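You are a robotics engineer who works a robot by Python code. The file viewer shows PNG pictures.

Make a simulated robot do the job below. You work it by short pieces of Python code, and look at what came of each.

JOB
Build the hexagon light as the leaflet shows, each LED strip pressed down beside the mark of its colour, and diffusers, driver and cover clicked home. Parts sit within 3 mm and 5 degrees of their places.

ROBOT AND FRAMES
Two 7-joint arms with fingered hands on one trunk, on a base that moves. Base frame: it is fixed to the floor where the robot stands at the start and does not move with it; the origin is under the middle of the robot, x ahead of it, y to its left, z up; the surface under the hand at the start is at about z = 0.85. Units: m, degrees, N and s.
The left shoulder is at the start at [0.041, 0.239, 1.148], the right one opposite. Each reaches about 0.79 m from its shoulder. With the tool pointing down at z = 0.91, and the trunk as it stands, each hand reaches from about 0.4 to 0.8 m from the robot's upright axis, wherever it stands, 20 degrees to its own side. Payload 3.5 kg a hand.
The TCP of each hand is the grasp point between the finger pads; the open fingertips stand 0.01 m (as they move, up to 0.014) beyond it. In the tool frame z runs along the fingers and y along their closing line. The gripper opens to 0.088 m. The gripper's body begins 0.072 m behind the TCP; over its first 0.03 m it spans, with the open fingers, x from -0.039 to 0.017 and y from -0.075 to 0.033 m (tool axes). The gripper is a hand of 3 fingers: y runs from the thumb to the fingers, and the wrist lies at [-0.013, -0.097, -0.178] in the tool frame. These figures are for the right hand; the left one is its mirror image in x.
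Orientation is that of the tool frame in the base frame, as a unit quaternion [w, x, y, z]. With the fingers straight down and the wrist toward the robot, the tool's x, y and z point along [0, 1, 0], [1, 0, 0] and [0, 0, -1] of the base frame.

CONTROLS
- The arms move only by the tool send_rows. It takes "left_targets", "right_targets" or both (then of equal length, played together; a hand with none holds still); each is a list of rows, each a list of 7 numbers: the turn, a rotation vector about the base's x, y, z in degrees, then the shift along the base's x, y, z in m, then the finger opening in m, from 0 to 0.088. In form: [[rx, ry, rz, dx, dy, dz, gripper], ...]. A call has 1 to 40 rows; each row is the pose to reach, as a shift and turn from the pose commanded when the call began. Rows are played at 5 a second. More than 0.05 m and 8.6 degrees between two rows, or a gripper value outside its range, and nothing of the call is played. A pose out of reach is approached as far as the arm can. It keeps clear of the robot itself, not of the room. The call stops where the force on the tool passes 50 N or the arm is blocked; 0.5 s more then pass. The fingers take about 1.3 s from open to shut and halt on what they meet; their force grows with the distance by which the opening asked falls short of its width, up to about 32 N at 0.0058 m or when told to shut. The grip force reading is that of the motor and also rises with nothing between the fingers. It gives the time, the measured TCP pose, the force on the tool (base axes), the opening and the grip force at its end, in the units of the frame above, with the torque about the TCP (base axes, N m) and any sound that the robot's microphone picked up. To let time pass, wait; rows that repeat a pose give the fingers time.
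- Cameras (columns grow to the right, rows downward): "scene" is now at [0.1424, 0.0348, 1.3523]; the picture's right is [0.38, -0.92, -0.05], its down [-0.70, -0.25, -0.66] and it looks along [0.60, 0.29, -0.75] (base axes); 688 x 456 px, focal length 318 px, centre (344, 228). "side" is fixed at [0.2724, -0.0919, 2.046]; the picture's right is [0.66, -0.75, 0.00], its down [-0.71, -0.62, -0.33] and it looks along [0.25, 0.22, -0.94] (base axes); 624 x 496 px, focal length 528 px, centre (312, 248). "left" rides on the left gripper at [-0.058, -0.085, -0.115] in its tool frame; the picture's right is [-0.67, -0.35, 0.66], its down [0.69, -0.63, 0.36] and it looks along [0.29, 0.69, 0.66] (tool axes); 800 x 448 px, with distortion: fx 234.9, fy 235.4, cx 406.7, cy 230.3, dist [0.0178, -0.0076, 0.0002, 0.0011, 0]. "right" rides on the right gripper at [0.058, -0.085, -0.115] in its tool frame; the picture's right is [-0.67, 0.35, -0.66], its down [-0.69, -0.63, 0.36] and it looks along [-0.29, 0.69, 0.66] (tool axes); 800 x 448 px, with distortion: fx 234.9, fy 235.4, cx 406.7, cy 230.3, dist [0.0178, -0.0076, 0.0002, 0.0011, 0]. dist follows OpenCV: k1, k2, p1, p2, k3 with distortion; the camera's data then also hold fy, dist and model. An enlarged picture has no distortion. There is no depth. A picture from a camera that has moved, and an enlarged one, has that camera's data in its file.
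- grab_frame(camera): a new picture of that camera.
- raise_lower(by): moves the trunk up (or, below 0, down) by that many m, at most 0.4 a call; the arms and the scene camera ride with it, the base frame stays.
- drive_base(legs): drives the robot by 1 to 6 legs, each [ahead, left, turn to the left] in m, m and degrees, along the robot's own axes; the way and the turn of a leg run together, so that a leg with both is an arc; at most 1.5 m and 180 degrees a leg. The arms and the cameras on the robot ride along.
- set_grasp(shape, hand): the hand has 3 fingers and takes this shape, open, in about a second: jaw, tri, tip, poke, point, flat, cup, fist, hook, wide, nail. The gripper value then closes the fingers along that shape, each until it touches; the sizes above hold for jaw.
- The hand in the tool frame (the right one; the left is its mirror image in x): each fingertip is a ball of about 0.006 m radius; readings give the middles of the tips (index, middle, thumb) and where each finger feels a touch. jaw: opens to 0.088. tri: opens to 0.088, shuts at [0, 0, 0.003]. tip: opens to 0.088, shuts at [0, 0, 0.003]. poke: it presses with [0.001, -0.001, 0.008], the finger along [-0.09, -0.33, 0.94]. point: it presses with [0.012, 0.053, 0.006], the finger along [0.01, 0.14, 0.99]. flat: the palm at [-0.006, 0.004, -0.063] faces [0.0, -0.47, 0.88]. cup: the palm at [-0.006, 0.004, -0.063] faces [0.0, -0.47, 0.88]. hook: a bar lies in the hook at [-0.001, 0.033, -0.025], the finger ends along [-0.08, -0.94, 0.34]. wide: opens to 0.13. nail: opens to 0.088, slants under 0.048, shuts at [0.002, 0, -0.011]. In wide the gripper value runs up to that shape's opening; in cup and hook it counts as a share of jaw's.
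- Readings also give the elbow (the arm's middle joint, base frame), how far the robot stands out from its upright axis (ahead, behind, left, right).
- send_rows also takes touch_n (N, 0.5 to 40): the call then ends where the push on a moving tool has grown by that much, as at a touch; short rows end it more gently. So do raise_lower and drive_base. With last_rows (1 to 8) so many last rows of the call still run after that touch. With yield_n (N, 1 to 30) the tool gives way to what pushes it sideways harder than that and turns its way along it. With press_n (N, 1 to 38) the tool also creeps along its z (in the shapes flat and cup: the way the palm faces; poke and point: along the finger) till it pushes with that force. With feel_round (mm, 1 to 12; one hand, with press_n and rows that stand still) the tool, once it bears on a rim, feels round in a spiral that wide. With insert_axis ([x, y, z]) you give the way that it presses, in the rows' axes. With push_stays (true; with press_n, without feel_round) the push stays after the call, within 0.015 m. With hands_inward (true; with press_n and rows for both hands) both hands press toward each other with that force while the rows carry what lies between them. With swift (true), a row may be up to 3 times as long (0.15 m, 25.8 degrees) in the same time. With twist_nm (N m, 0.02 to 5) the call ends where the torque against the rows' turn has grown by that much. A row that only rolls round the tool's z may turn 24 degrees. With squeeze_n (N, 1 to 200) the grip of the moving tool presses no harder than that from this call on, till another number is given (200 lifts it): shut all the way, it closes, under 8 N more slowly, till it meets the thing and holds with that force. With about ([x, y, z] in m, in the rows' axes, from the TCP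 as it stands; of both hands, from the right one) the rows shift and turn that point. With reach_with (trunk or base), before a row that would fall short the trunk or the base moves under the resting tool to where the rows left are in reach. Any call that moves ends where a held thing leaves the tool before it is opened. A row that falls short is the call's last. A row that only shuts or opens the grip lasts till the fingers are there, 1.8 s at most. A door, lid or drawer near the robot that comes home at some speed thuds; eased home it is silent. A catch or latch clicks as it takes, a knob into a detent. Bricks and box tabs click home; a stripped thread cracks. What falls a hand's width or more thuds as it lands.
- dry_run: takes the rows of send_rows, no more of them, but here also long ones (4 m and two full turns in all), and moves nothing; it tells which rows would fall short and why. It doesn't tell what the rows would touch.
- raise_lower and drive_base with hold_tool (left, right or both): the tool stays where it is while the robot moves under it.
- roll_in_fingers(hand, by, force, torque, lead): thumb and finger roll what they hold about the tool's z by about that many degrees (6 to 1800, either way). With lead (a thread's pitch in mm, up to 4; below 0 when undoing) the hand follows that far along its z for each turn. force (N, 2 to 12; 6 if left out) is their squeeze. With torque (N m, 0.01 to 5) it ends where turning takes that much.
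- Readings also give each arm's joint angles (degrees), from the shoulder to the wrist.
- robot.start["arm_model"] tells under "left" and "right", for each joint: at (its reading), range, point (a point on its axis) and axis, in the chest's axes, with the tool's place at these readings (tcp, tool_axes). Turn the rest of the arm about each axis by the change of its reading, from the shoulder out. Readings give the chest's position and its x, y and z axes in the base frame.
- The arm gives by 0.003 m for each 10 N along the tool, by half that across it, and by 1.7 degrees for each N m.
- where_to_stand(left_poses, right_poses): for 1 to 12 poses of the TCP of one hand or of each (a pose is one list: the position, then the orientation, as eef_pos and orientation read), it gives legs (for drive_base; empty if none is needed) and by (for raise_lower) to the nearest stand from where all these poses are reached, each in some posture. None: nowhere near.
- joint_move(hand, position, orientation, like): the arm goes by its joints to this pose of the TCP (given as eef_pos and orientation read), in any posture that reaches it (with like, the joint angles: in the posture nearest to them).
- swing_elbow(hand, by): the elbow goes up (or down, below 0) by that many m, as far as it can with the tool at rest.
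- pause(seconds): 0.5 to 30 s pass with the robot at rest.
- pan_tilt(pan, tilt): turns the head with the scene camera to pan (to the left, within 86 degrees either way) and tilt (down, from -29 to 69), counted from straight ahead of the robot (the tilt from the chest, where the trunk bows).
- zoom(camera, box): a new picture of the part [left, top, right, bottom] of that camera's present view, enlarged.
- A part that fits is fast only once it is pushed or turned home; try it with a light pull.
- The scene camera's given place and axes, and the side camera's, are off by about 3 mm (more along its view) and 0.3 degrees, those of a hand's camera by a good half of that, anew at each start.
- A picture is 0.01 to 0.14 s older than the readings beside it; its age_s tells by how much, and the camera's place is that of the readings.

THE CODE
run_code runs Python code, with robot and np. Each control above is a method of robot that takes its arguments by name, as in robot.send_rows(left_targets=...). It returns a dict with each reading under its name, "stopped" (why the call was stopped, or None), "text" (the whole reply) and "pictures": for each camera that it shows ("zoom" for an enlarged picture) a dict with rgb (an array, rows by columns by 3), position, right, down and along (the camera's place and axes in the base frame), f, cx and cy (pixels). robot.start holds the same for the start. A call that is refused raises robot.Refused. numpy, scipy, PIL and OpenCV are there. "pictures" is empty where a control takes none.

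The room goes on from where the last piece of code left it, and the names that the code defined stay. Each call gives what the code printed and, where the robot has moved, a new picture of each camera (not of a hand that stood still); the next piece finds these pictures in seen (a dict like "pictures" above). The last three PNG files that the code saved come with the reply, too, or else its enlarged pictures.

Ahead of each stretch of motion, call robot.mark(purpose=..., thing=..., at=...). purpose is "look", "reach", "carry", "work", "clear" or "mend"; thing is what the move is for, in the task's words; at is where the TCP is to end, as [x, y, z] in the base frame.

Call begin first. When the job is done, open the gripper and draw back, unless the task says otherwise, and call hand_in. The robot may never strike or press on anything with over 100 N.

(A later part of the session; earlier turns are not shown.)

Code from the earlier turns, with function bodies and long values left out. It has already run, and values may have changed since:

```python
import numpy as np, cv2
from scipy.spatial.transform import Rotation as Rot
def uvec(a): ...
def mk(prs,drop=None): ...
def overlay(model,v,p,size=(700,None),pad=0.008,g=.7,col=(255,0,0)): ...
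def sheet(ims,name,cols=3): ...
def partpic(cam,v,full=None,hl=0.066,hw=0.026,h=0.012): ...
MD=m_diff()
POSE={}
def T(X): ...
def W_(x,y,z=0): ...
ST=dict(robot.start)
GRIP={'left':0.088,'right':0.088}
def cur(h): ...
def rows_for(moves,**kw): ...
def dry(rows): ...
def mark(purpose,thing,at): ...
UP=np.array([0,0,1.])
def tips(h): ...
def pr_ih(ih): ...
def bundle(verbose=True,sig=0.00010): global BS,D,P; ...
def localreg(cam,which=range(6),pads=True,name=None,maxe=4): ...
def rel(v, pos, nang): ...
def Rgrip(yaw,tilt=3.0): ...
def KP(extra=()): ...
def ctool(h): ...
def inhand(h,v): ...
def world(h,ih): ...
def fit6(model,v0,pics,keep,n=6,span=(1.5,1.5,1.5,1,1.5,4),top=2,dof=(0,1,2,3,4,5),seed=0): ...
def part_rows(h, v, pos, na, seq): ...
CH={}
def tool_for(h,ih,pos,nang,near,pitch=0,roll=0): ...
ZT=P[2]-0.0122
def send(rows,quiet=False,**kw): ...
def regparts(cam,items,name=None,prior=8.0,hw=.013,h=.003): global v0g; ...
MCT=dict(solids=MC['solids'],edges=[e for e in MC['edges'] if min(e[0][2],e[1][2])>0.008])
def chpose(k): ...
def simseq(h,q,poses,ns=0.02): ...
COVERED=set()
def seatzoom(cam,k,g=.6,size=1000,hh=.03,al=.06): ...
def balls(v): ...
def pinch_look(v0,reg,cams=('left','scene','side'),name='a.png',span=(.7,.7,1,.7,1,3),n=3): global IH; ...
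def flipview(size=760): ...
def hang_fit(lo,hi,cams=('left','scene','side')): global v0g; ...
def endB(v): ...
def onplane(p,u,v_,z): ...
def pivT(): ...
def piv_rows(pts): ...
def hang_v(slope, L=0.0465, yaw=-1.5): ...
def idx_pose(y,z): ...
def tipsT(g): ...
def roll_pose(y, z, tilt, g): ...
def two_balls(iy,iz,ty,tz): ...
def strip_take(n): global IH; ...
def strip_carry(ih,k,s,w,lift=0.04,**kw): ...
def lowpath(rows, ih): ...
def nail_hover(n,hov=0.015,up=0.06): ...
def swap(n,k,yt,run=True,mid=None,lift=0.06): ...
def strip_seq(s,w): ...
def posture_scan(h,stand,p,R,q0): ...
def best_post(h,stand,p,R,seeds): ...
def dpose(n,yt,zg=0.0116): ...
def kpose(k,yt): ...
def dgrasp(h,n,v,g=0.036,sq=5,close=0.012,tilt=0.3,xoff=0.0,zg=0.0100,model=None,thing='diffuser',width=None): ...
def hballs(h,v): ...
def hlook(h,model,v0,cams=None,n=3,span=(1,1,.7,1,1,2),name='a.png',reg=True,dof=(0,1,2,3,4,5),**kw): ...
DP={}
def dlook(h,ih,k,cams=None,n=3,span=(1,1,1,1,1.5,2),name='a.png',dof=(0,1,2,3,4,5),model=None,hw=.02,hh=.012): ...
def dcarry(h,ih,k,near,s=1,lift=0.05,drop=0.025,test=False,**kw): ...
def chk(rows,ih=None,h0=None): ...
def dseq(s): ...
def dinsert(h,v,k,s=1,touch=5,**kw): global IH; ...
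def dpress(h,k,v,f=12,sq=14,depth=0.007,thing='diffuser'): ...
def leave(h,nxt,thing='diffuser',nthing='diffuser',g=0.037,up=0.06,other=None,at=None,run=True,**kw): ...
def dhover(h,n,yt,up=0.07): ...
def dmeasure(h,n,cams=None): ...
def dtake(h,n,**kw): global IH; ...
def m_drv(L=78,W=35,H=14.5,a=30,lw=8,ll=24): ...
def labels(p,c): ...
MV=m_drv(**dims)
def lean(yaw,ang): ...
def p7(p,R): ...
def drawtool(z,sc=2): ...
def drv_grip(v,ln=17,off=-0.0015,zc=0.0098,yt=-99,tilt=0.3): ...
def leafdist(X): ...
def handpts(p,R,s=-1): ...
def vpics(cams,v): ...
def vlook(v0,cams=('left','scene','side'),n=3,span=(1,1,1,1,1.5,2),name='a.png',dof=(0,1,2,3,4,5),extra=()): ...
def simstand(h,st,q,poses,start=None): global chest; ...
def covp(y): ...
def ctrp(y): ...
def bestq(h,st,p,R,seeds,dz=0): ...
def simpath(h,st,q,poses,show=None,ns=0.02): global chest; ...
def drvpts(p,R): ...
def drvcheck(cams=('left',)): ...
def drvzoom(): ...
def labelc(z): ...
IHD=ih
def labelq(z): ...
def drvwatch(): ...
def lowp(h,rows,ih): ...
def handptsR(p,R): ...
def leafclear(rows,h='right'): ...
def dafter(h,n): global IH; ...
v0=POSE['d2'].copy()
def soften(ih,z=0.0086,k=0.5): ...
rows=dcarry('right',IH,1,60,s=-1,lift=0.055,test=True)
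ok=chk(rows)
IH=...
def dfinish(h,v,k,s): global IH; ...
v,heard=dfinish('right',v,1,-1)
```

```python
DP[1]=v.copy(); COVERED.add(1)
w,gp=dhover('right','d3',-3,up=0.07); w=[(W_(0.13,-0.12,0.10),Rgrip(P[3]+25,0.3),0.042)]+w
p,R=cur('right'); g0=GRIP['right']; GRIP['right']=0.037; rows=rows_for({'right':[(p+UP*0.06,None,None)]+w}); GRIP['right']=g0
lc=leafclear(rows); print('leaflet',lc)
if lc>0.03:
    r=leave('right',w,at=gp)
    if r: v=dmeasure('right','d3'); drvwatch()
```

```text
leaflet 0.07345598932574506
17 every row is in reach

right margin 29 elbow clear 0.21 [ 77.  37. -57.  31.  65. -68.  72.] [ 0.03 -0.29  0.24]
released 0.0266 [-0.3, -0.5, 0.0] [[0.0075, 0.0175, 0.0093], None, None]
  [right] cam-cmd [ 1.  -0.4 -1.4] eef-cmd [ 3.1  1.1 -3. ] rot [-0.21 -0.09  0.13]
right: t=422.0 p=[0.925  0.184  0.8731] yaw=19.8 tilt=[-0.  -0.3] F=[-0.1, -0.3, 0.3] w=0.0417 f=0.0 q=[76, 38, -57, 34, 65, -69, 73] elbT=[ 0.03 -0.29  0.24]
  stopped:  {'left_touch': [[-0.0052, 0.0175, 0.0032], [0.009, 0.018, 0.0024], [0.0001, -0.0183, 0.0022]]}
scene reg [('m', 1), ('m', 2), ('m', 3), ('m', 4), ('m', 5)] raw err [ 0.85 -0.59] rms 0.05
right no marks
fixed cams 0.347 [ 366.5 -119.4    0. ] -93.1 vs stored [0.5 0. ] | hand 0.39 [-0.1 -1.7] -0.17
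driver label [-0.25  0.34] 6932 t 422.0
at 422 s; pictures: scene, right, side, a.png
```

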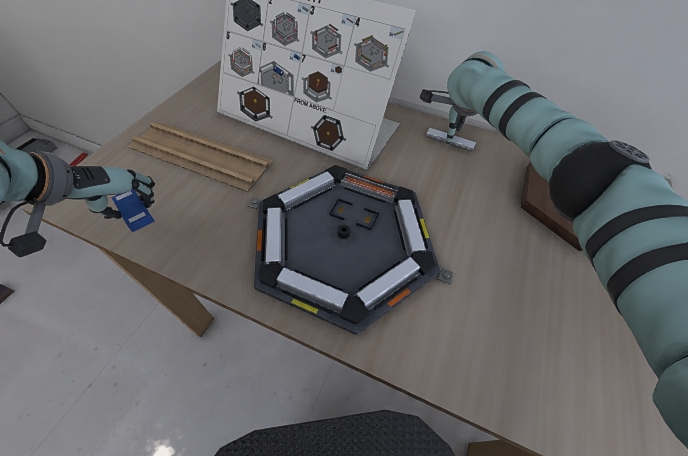

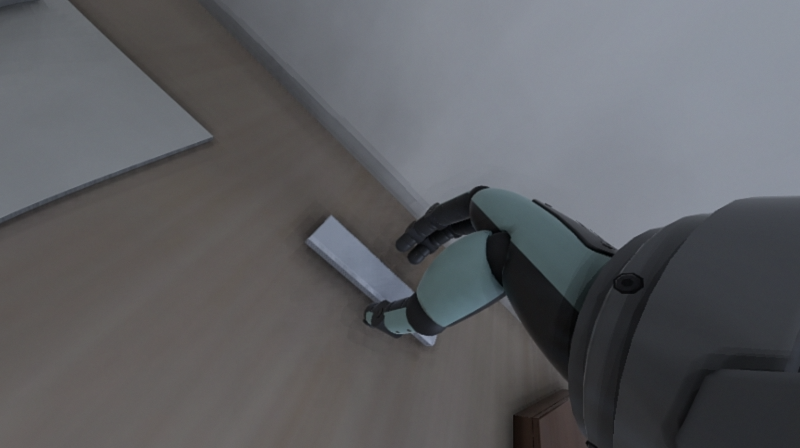

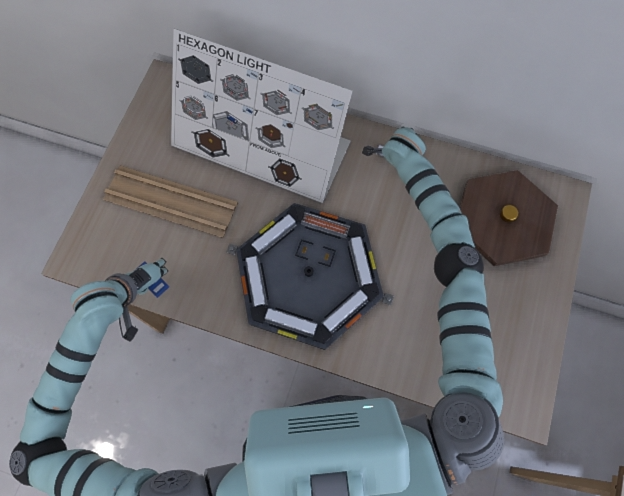

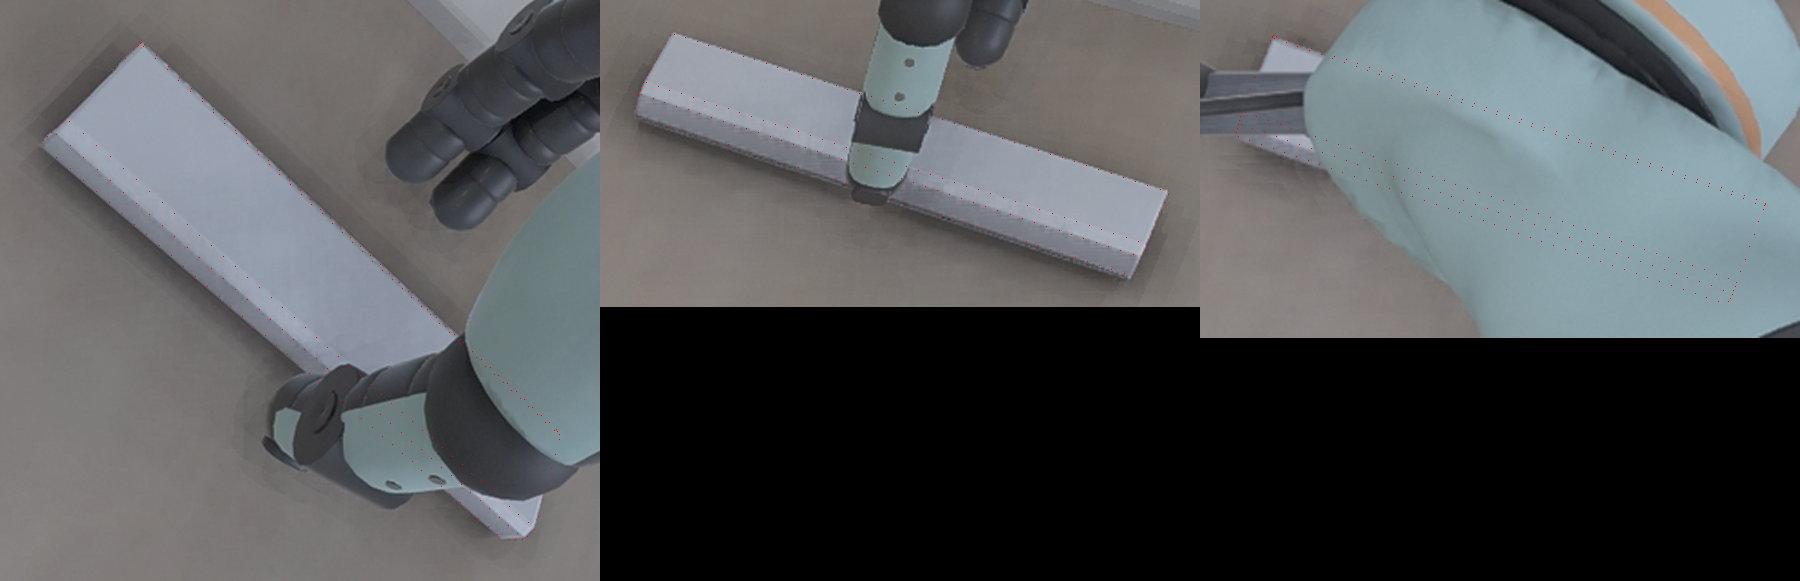

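```python
pos,na=chpose(1); v0=np.r_[pos+UP*0.0075,na-90,0,0]; pp=[partpic(c,v0,hw=.02) for c in ('scene','side')]
vv,sc=fit6(MD,v0,pp,KP(),n=3,span=(.5,.5,.7,.3,.3,1),dof=(0,1,2,3)); print('seat 1',round(sc,3),rel(vv,pos,na)); DP[1]=vv
v=dtake('right','d3')
if v is not None:
    IH=soften(IH); via=[(W_(0.15,-0.11,0.085),None,None)]
    rows=dcarry('right',IH,0,0,s=-1,lift=0.06,via=via,test=True); ok=chk(rows); print(lowp('right',rows['right'],IH),leafclear(rows))
```

```text
seat 1 0.379 [-0.8  -0.14  8.79 -0.06 -0.    0.  ]
regparts [-0.77 -0.78  1.04  1.06 -0.69  0.09] 0.391 tool shift [ 0.7  1.8 -1. ] vs eef [-1.4  0.3  0.5] vs cmd [ 1.7  1.5 -2.4]
centre by [-0.3 -2.1  0. ] [-0.25 -0.06 -0.36] height 12.5
  [right] cam-cmd [ 0.1  3.1 -0.6] eef-cmd [ 2.7 -0.7 -0.5] rot [-0.08  0.08 -0.04]
right: t=423.4 p=[0.9243 0.1801 0.86  ] yaw=19.2 tilt=[-0.1 -0.2] F=[0.3, 0.2, 0.1] w=0.0361 f=0.0 q=[76, 37, -57, 32, 64, -67, 72] elbT=[ 0.03 -0.29  0.24]
  stopped:  {'left_touch': [[-0.0051, 0.0185, 0.0024], [0.0087, 0.0183, 0.003], [0.0, -0.0179, 0.0019]]}
[[0.0054, 0.0236, 0.0027], [-0.0095, 0.0241, 0.003], [0.0001, -0.0247, 0.0015]]
TCP over table 7.8 8.9
  [right] cam-cmd [-0.6  1.2 -0.2] eef-cmd [ 0.3  0.5 -0.7] rot [-0.05 -0.08 -0.07]
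right: t=424.1 p=[0.9219 0.1813 0.86  ] yaw=19.2 tilt=[-0.1 -0.1] F=[0.1, 0.4, 1.2] w=0.0248 f=4.9 q=[75, 37, -57, 32, 64, -67, 72] elbT=[ 0.03 -0.29  0.23]
  stopped:  {'left_touch': [[-0.0052, 0.0183, 0.0032], [0.0088, 0.0177, 0.0034], [-0.0002, -0.0174, 0.0021]], 'right_touch': [[0.0057, 0.0146, 0.006], [-0.0091, 0.0132, 0.0035], [0.0008, -0.0137, 0.0054]]}
[[0.0044, 0.0171, 0.0028], [-0.0086, 0.0177, 0.003], [-0.0001, -0.0172, 0.0013]]
scene reg [('m', 1), ('m', 2), ('m', 3), ('m', 4), ('m', 5)] raw err [ 0.81 -0.56] rms 0.05
regparts [-0.05 -0.65  2.12  0.53  0.14  0.07] 0.391 tool shift [ 2.   0.7 -1.1] vs eef [ 1.2  1.4 -0.6] vs cmd [ 1.4  1.9 -1.3]
0.396 [ 366.7 -119.6   -0.1] [-92.9   0.1   0.7] in hand: [-0.6   0.23  8.42] mm, turn [-0.3   0.1  -0.59] balls [[-4.8, 16.9, 5.5], [8.2, 17.4, 5.3], [-0.7, -17.4, 7.2]]
14 every row is in reach

right margin 30 elbow clear 0.226 [  75.   37.  -65.   89.   80. -121.  135.] [ 0.03 -0.29  0.23]
[(366, -119, 7), (359, -119, 28), (334, -118, 52), (299, -116, 64), (263, -114, 69), (226, -111, 71), (190, -103, 72), (158, -86, 71), (138, -56, 66), (131, -27, 57), (126, -9, 47), (125, -3, 36), (124, -2, 31), (124, -2, 30)] 0.0704437226559155
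at 424 s; pictures: scene, right, side, a.png
```

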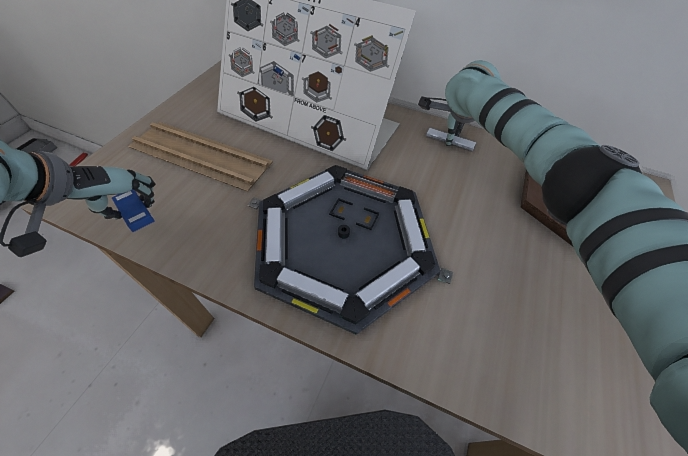

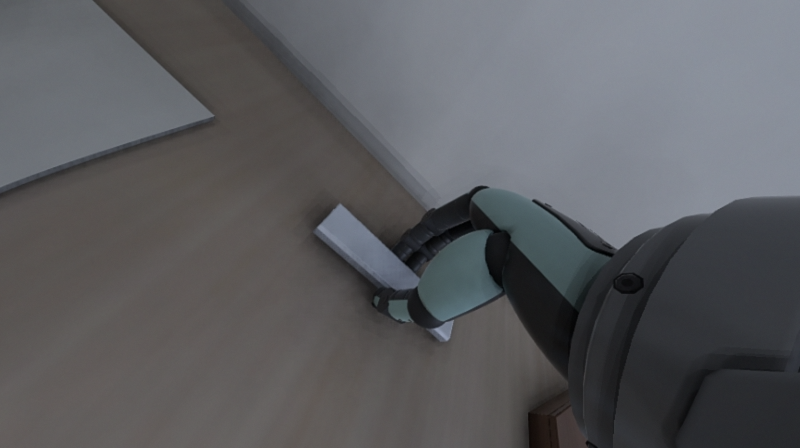

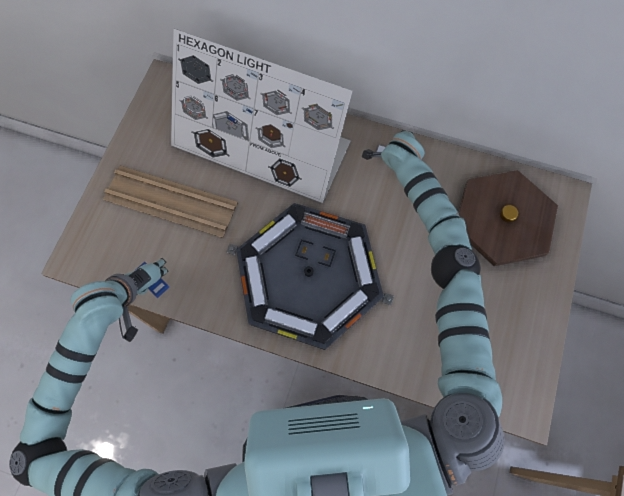

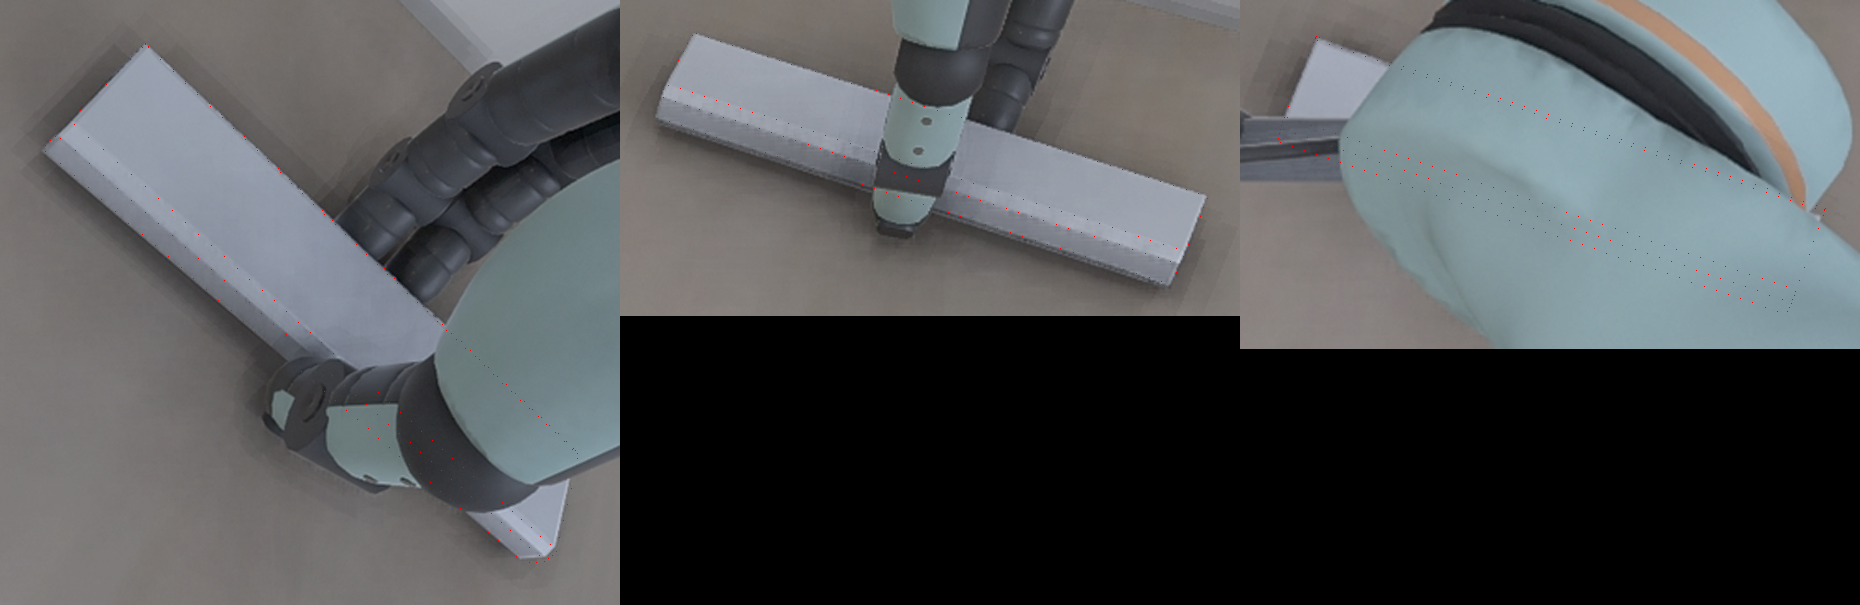

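```python
v,IH,pics=dcarry('right',IH,0,0,s=-1,lift=0.06,via=via); drvwatch()
```

```text
[right] cam-cmd [-0.8  0.6 -1.1] eef-cmd [ 0.6 -1.6 -2.6] rot [ 0.08 -0.07 -0.18]
right: t=428.1 p=[0.6534 0.1942 0.8917] yaw=21.7 tilt=[-3.3 -1.4] F=[0.5, 0.2, -0.5] w=0.0226 f=5.0 q=[76, 38, -67, 90, 81, -119, 136] elbT=[ 0.03 -0.29  0.23]
  stopped:  {'left_touch': [[-0.0051, 0.0177, 0.003], [0.0087, 0.0182, 0.0032], [-0.0002, -0.0188, 0.0017]], 'right_touch': [[0.0054, 0.0119, 0.0025], [-0.009, 0.0126, 0.0031], [0.0, -0.0125, 0.0016]]}
scene reg [('m', 1), ('m', 2), ('m', 3), ('m', 4), ('m', 5)] raw err [ 0.85 -0.55] rms 0.05
right no marks
regparts [-0.67  0.55  0.97  0.24  0.64 -0.86] 0.393 tool shift [ 0.5 -0.3 -0.9] vs eef [-0.9  1.9  0.6] vs cmd [-0.3  0.3 -2. ]
score 0.337 rel [ 1.96 -3.65 22.08 -0.69  2.22 -2.  ] in hand: [ 0.18 -1.25  7.12] mm, turn [2.22 1.42 0.13] balls [[-4.8, 17.4, 4.5], [8.9, 18.4, 4.9], [0.2, -16.2, 5.2]]
driver label [-0.26  0.23] 6923 t 428.1
at 428 s; pictures: scene, right, side, a.png
```

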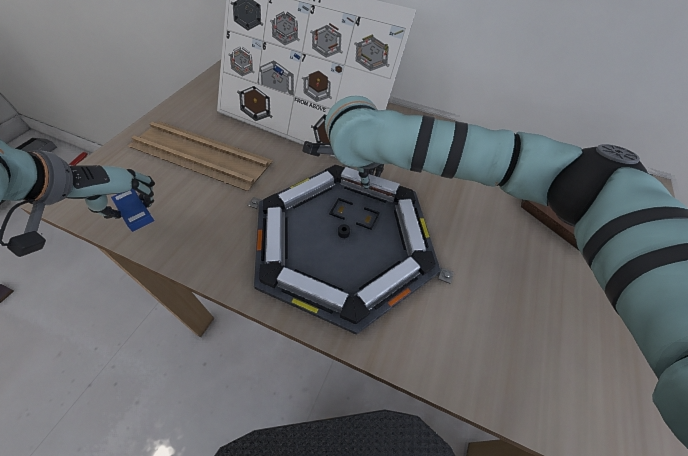

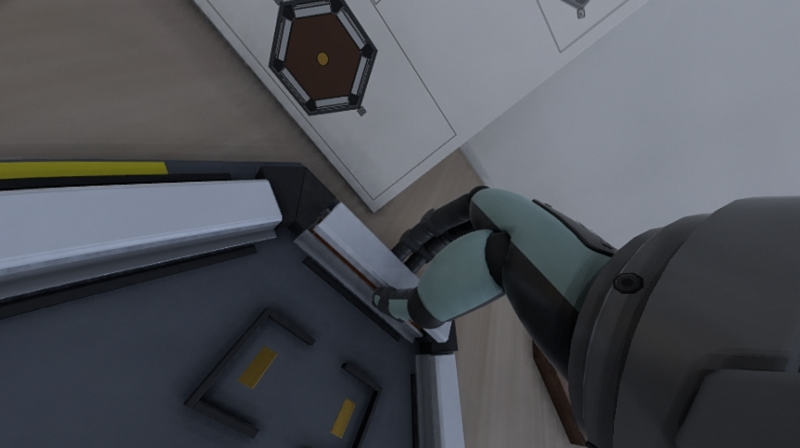

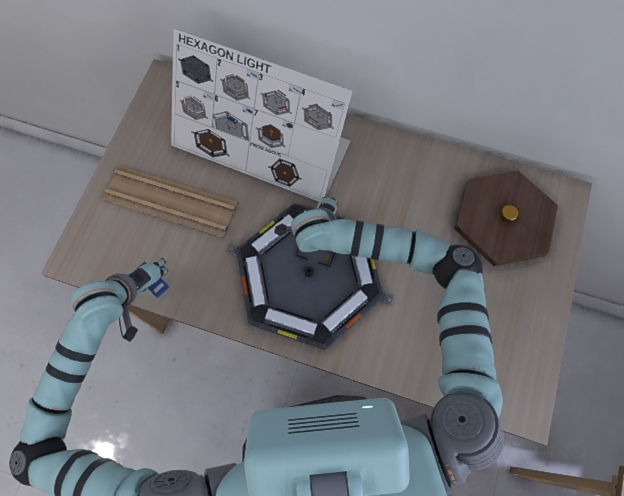

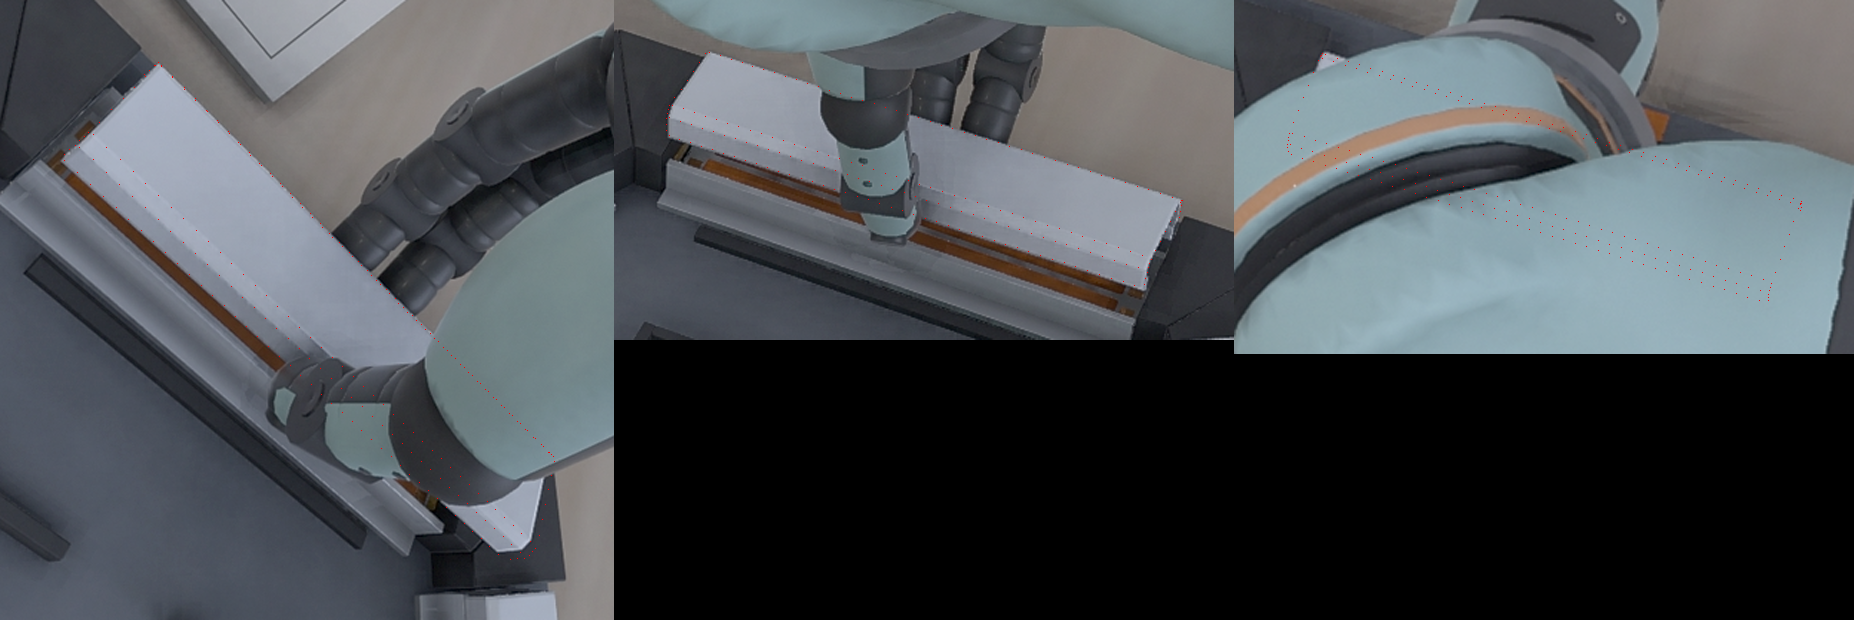

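```python
def box(x0,x1,y0,y1,z0,z1):
    lo=np.array([x0,y0,z0])/1000; hi=np.array([x1,y1,z1])/1000; hs=[]; E=[]
    for i in range(3):
        n=np.eye(3)[i]; hs+=[(n,hi[i]),(-n,-lo[i])]
        j,k_=(i+1)%3,(i+2)%3
        for a in (lo[j],hi[j]):
            for b in (lo[k_],hi[k_]):
                p0=np.zeros(3); p0[j]=a; p0[k_]=b; p1=p0.copy(); p0[i]=lo[i]; p1[i]=hi[i]; E.append((p0,p1))
    return hs,E
def m_br(xi=40.6,yi=18.65,t=3.0,H=4.2,g=12.2):
    prs=[]
    for s in(-1,1):
        prs.append(box(*sorted((s*xi,s*(xi+t))),-yi-t,yi+t,0,H))
        for u_ in(-1,1): prs.append(box(*sorted((s*g,s*xi)),*sorted((u_*yi,u_*(yi+t))),0,H))
    m=mk(prs)
    for s in(-1,1):
        c=[np.array([s*28+i*4,j*8,0.1])/1000 for i,j in((-1,-1),(1,-1),(1,1),(-1,1))]; m['edges']+=[(c[i],c[(i+1)%4]) for i in range(4)]
    return m
BR=np.r_[W_(0.05,0)[:2],P[2],P[3]-90,0,0]; MB=m_br()
pos,na=chpose(0)
regparts('right',[(MB,BR)],hw=.026,h=.006); pb=partpic('right',BR,hl=.05,hw=.026,h=.006); ps=partpic('scene',BR,hl=.05,hw=.026,h=.006)
t1=ctool('right')[0].copy()
regparts('right',[(MB,BR),(MCT,CH[0]),(MD,np.r_[chpose(1)[0]+UP*0.0076,chpose(1)[1]-90,0,0])],hw=.026,h=.012)
for yfix in (-0.0001,):
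    ih0=(np.array([IH[0][0],yfix,0.0083]),IH[1]); v0=world('right',ih0); pics=[partpic(c,v0,hw=.02) for c in ('right','scene')]
    for sub in ([0],[1],[0,1]):
        vv,sc=fit6(MD,v0,[pics[i] for i in sub],KP(),n=3,span=(1,0,1,1,1,1),dof=(0,2,3,4,5)); print(sub,round(sc,3),rel(vv,pos,na),pr_ih(inhand('right',vv)))
sheet([overlay(MB,BR,pb,(600,)),overlay(MB,BR,ps,(600,)),overlay(MD,vv,pics[0],(600,))],'a.png',3)
```

```text
regparts [ 0.15  0.48  0.03  0.2  -0.33  0.04] 0.391 tool shift [-0.1 -0.3 -0.2] vs eef [-1.6  1.9  1.3] vs cmd [-0.9  0.3 -1.3]
regparts [-0.35  1.32  0.88  0.42  0.14 -0.12] 0.345 tool shift [ 0.2 -0.9 -1.1] vs eef [-1.2  1.4  0.4] vs cmd [-0.6 -0.3 -2.2]
[0] 0.418 [ 2.53 -2.96 20.88 -0.39  2.08 -0.24] in hand: [ 0.03 -0.07  8.13] mm, turn [ 0.44  1.36 -0.19]
[1] 0.399 [ 1.64 -2.81 21.24 -0.62  2.12 -1.77] in hand: [0.89 0.08 7.72] mm, turn [1.99 1.33 0.02]
[0, 1] 0.345 [ 2.52 -2.75 20.81  1.85 -0.29 -2.3 ] in hand: [0.04 0.14 8.21] mm, turn [ 2.45  3.69 -2.5 ]
at 428 s; pictures: a.png
```

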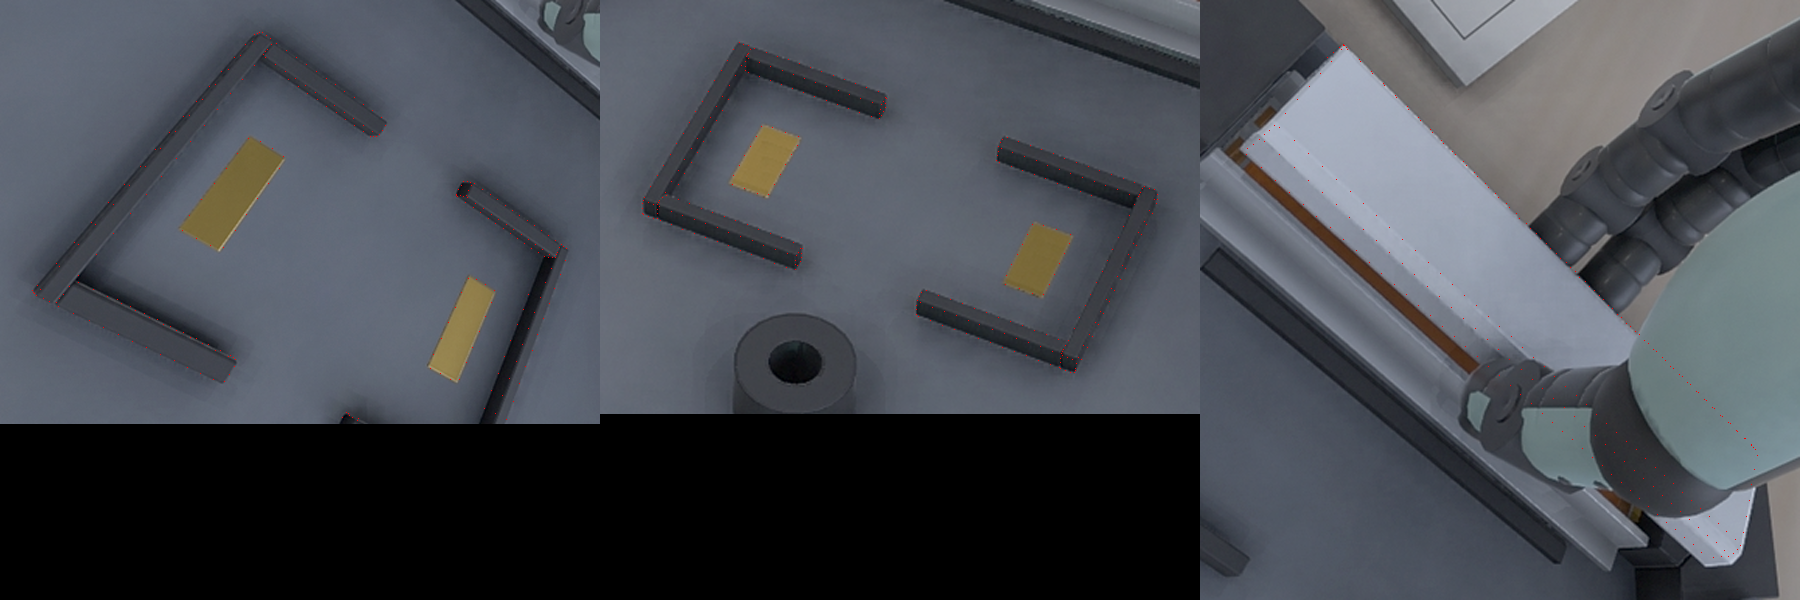

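```python
def from_rel(pos,na,a,o,u,yw,pi,ro):
    return np.r_[pos+(uvec(na-90)*a+uvec(na)*o+UP*u)/1000,na-90+yw,-pi,ro]
v=from_rel(pos,na,2.0,-2.9,21.1,-0.55,2.1,-1.0); print(rel(v,pos,na)); IH=inhand('right',v); print(pr_ih(IH))
rows=part_rows('right',v,pos,na,dseq(-1)); t=dry({'right':rows}); assert 'every row is in reach' in t,t
mark('carry','diffuser',pos+UP*0.0165)
r=send({'right':rows},touch_n=5); print('HEARD',r.get('heard'))
def look0():
    global IH
    localreg('scene',pads=False); regparts('right',[(MB,BR)],hw=.026,h=.006)
    v0=world('right',IH); pics=[partpic(c,v0,hw=.02) for c in ('right','scene')]
    for sub in ([0],[1]):
        vv,sc=fit6(MD,v0,[pics[i] for i in sub],KP(),n=3,span=(1,0,1,.5,.5,1),dof=(0,2,3,4,5)); print(sub,round(sc,3),rel(vv,pos,na),pr_ih(inhand('right',vv)))
    sheet([seatzoom('right',0,size=900,hh=.02),seatzoom('scene',0,size=900,hh=.02)],'a.png'); return vv
v=look0()
```

```text
[ 2.   -2.9  21.1  -0.55  2.1  -1.  ]
in hand: [ 0.54 -0.01  7.88] mm, turn [ 1.21  1.34 -0.04]
  [right] cam-cmd [ 0.8  0.9 -0.4] eef-cmd [ 2.1 -0.1 -0.4] rot [-0.01 -0.08  0.14]
right: t=430.6 p=[0.6567 0.1984 0.8798] yaw=22.8 tilt=[-0.9 -1.6] F=[-0.7, -0.8, 2.1] w=0.0225 f=4.9 q=[74, 38, -67, 90, 75, -115, 134] elbT=[ 0.03 -0.3   0.23]
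  stopped:  {'left_touch': [[-0.0059, 0.0172, 0.0027], [0.0089, 0.0177, 0.0034], [0.0001, -0.018, 0.004]], 'right_touch': [[0.0039, 0.012, 0.0033], [-0.0093, 0.0122, 0.002], [0.0004, -0.0116, 0.0019]]}
HEARD None
scene reg [('m', 1), ('m', 2), ('m', 3), ('m', 4), ('m', 5)] raw err [ 0.86 -0.54] rms 0.05
regparts [-0.5   0.05 -0.59  0.41 -0.19  0.01] 0.385 tool shift [-0.7  0.5  0. ] vs eef [-2.   1.5 -0. ] vs cmd [ 0.1  1.4 -0.4]
[0] 0.403 [-0.99  1.46  8.38  1.52 -1.31  0.95] in hand: [0.17 0.18 8.31] mm, turn [ 0.2   2.71 -1.19]
[1] 0.422 [-0.85  1.26  8.59 -0.05  0.5   0.17] in hand: [ 0.03 -0.02  8.11] mm, turn [0.99 0.86 0.34]
at 431 s; pictures: scene, right, side, a.png
```

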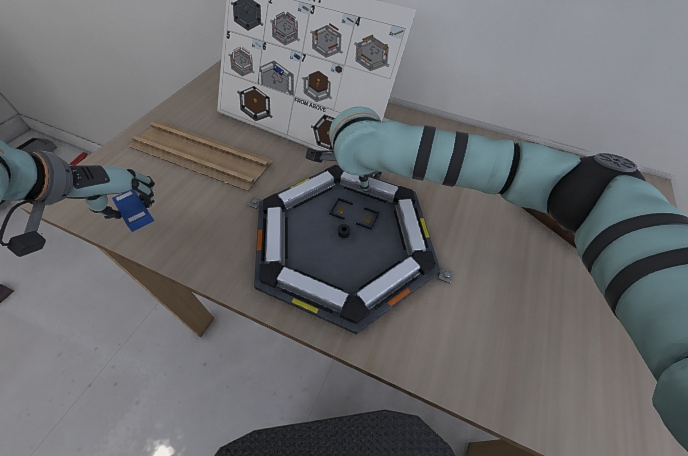

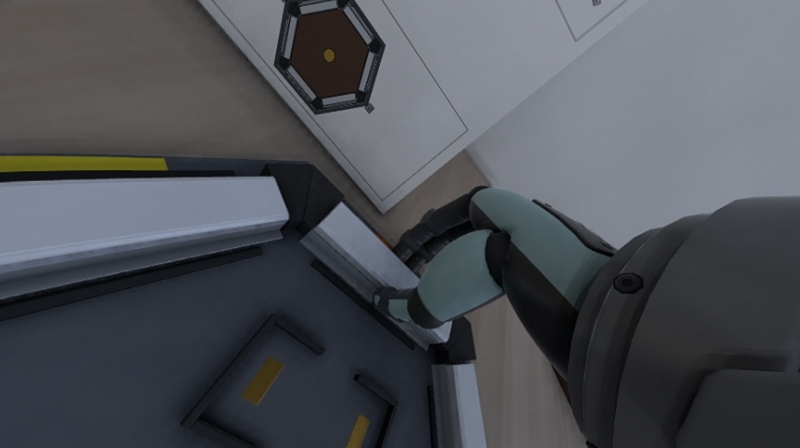

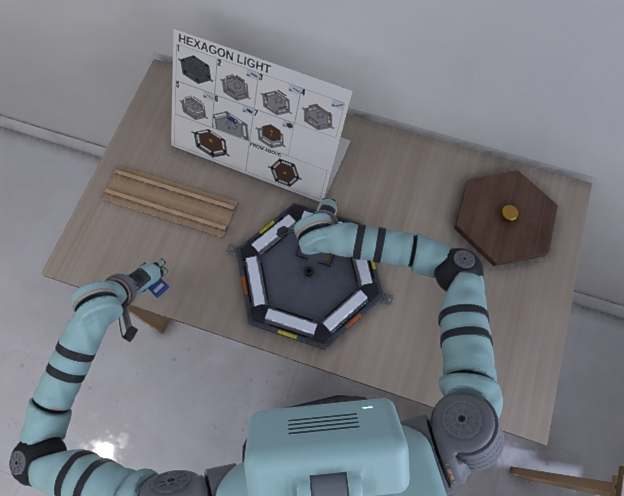

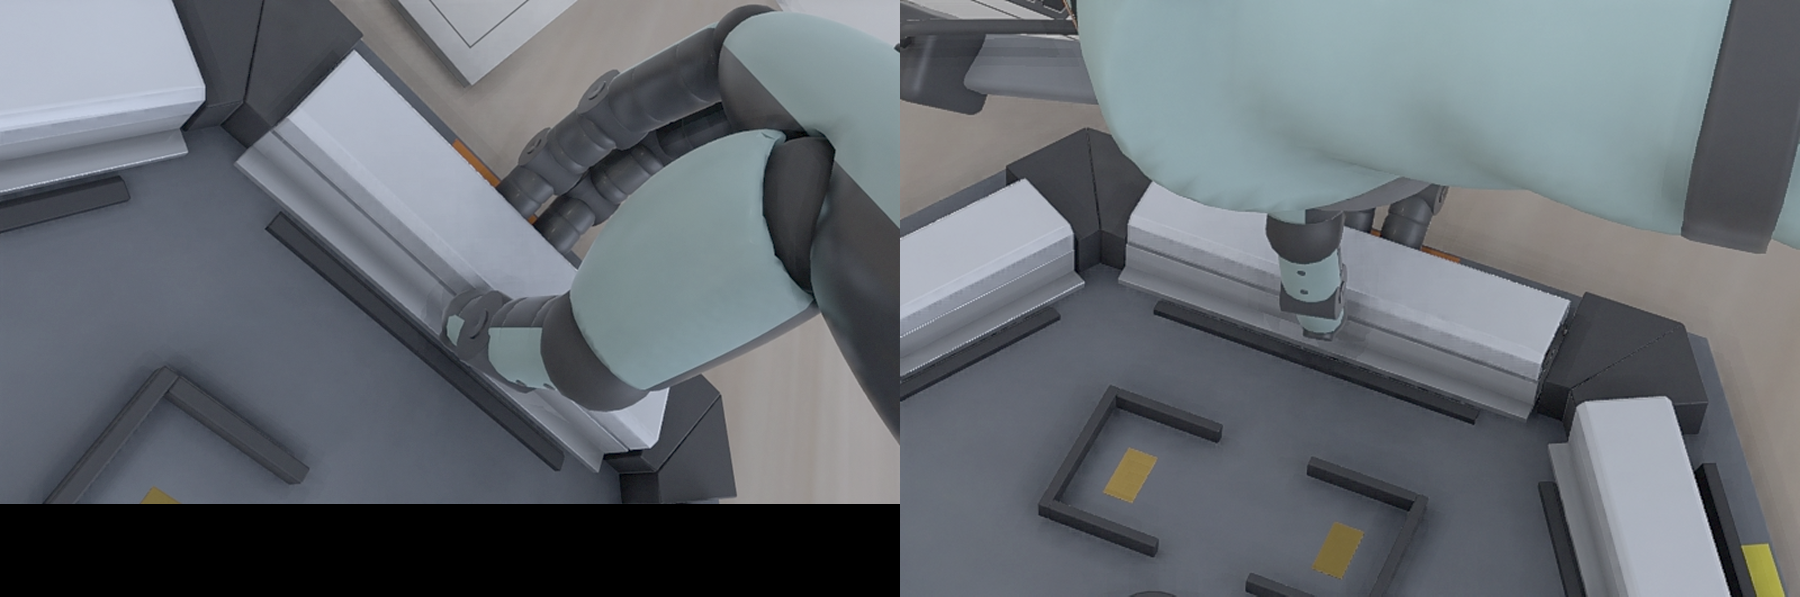

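```python
r=dpress('right',0,v,f=8,depth=0.0056); v=look0(); drvwatch()
```

```text
[right] cam-cmd [1.2 1.5 3. ] eef-cmd [1.6 0.7 2.8] rot [ 0.17 -0.3   0.03]
right: t=431.7 p=[0.6558 0.1985 0.8774] yaw=22.6 tilt=[-0.7 -1.7] F=[0.0, 0.3, 10.5] w=0.0205 f=14.1 q=[74, 38, -67, 90, 74, -114, 134] elbT=[ 0.03 -0.29  0.23]
  stopped:  {'left_touch': [[-0.006, 0.0169, 0.0037], [0.009, 0.018, 0.0042], [0.0011, -0.0179, 0.0029]], 'right_touch': [[0.0052, 0.0118, 0.0024], [-0.0088, 0.0122, 0.0024], [0.0001, -0.0114, 0.002]], 'heard': 'snap'}
HEARD snap
scene reg [('m', 1), ('m', 2), ('m', 3), ('m', 4), ('m', 5)] raw err [ 0.85 -0.59] rms 0.05
regparts [-0.62  0.15 -0.81  0.42 -0.55 -0.16] 0.388 tool shift [-1.1  0.5 -0.1] vs eef [-1.4  1.4  0.1] vs cmd [0.2 2.  2.9]
[0] 0.383 [-0.68  0.97  7.63  0.39  0.05 -0.2 ] in hand: [-0.24  0.02  6.78] mm, turn [ 1.55  1.21 -0.16]
[1] 0.404 [-1.01  1.63  6.93 -0.24  0.45 -0.29] in hand: [0.11 0.66 7.48] mm, turn [1.65 0.8  0.47]
driver label [-0.49  0.08] 6782 t 431.7
at 432 s; pictures: scene, side, a.png
```

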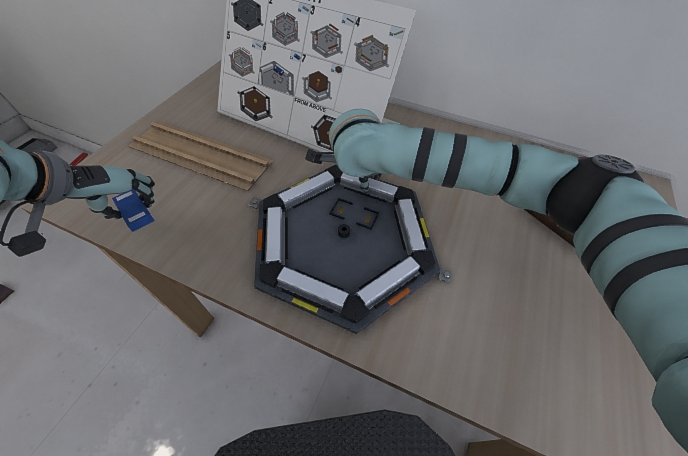

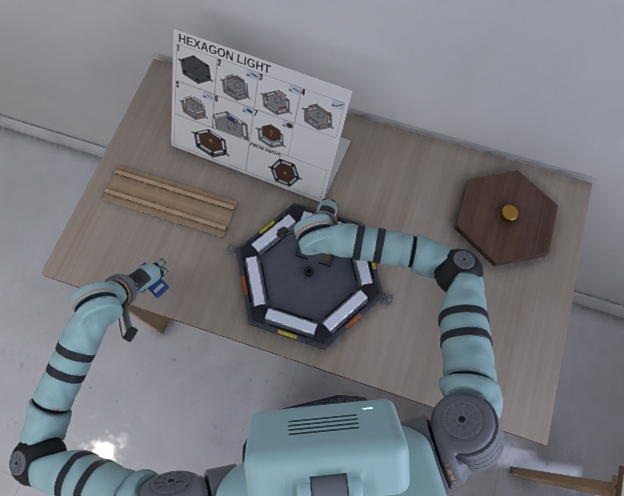

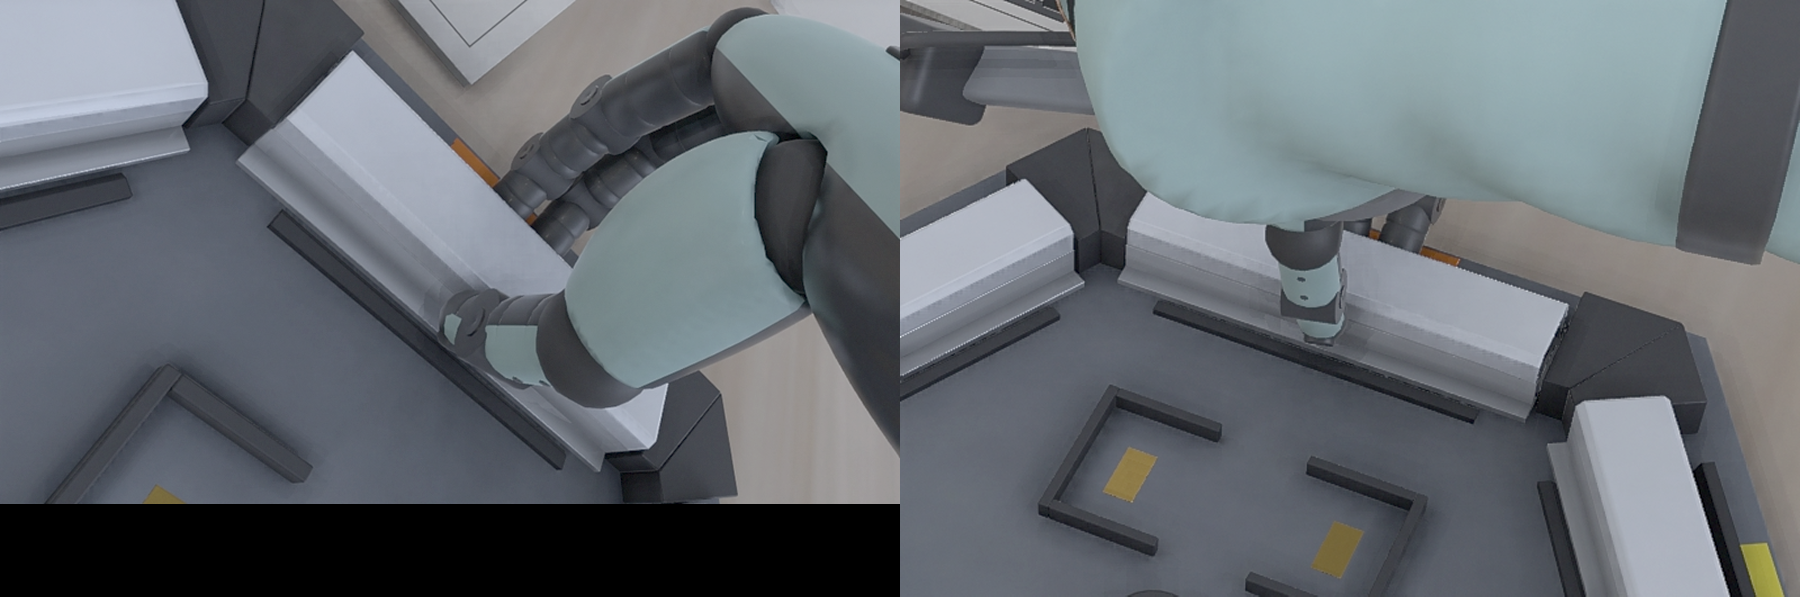

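```python
DP[0]=from_rel(pos,na,-0.8,0.8,7.6,0,0,0); COVERED.add(0)
qr=np.array(ST['right_joint angles'])
for a in (30,50,60,70,90):
    print(a,simseq('right',qr,[covp(a),ctrp(a+30)])[0])
v,ih,pics=drvcheck(('left','scene','side')); print(pr_ih(IHD))
localreg('left',pads=False); v,ih,pics=drvcheck(('left','scene','side'))
sheet([overlay(MV,v,p,(500,),pad=.015) for p in pics],'a.png',3)
```

```text
30 ['cov30: mg35/54 e0 cl0.23', 'ctr60: mg21/26 e0 cl0.21']
50 ['cov50: mg31/31 e0 cl0.23', 'ctr80: mg26/30 e0 cl0.22']
60 ['cov60: mg25/25 e0 cl0.23', 'ctr90: mg25/34 e0 cl0.22']
70 ['cov70: mg20/21 e0 cl0.23', 'ctr100: mg21/37 e0 cl0.21']
90 ['cov90: mg15/17 e0 cl0.23', 'ctr120: mg16/46 e0 cl0.20']
driver 0.34 in hand: [ 0.09  0.7  20.96] mm, turn [  1.45 -20.54   0.17] balls [[-12.4, -19.8, 14.7], [3.0, -20.7, 19.2], [-6.7, 23.0, 16.2]] t 431.7 0.0296 10.5
in hand: [-1.35 -0.84 15.76] mm, turn [  2.02 -19.65  -0.85]
left reg [('m', 1), ('m', 2)] raw err [0.11 1.41] rms 0.06
driver 0.39 in hand: [-1.75 -0.74 15.32] mm, turn [  0.66 -20.39   0.37] balls [[-8.5, -21.6, 9.9], [6.9, -22.4, 14.3], [-3.1, 21.3, 11.9]] t 431.7 0.0296 10.5
at 432 s; pictures: a.png
```

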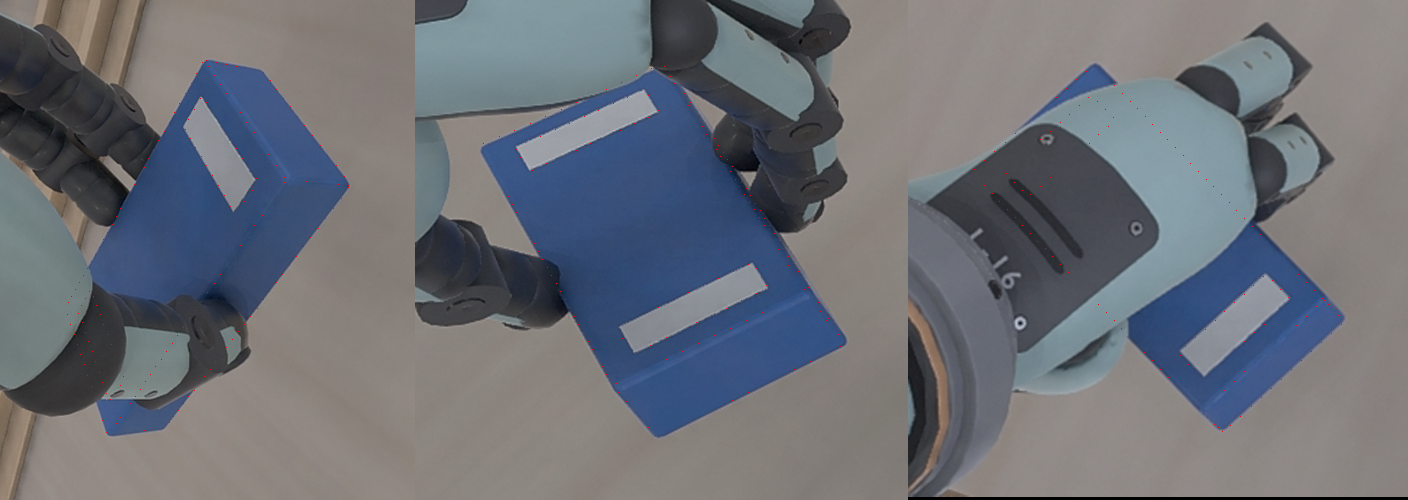

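```python
IHD=ih
COV=np.r_[W_(0.2855,-0.410,0)[:2],ZT,P[3],0,0]
RC=Rgrip(P[3]+50,0.3); kc=COV[:3]+RC[:,0]*0.0015
wR=[(W_(0.14,-0.17,0.11),Rgrip(P[3]+20,0),0.05),(kc+UP*0.11,RC,0.056),(kc+UP*0.066,None,None)]
pt,Rt=tool_for('left',IHD,BR[:3]+UP*0.012,P[3],P[3]); pl,Rl=cur('left'); pt=pt+(pl-ctool('left')[0])
oth={'left':[(pl,None,None),(W_(-0.02,0.12,0.095),None,None),(pt+UP*0.05,Rt,None),(pt,None,None)]}
leave('right',wR,other=oth,run=False)
p,R=cur('right'); g0=GRIP['right']; GRIP['right']=0.037; rows=rows_for({'right':[(p+UP*0.06,None,None)]+wR,**oth}); GRIP['right']=g0
print(leafclear(rows)); print([(T(z[0])[:2].round(2).tolist(),round(min(T(x)[2] for x in drvpts(*z))*1000)) for z in [(pl+a[3:6],Rot.from_rotvec(np.radians(a[:3])).as_matrix()@Rl) for a in rows['left']]]); print(rows['left'][:,6])
```

```text
17 every row is in reach

right margin 26 elbow clear 0.227 [ 34.  90. -37.  71. 133. -55. -24.] [-0.04 -0.57  0.3 ]
left margin 30 elbow clear 0.173 [  71.    7.  -59.   83.   52. -106.   72.] [-0.25  0.14  0.17]
apart 0.39
0.06814175716277711
[([-0.14, 0.31], 68), ([-0.13, 0.29], 68), ([-0.11, 0.27], 70), ([-0.1, 0.24], 71), ([-0.08, 0.21], 73), ([-0.06, 0.19], 74), ([-0.05, 0.16], 75), ([-0.03, 0.13], 76), ([-0.01, 0.1], 76), ([0.0, 0.08], 76), ([0.02, 0.05], 75), ([0.04, 0.02], 69), ([0.05, 0.0], 54), ([0.05, -0.0], 39), ([0.05, -0.0], 28), ([0.05, -0.0], 24), ([0.05, -0.0], 23)]
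[0.02 0.02 0.02 0.02 0.02 0.02 0.02 0.02 0.02 0.02 0.02 0.02 0.02 0.02
 0.02 0.02 0.02]
at 432 s; pictures: scene, side
```

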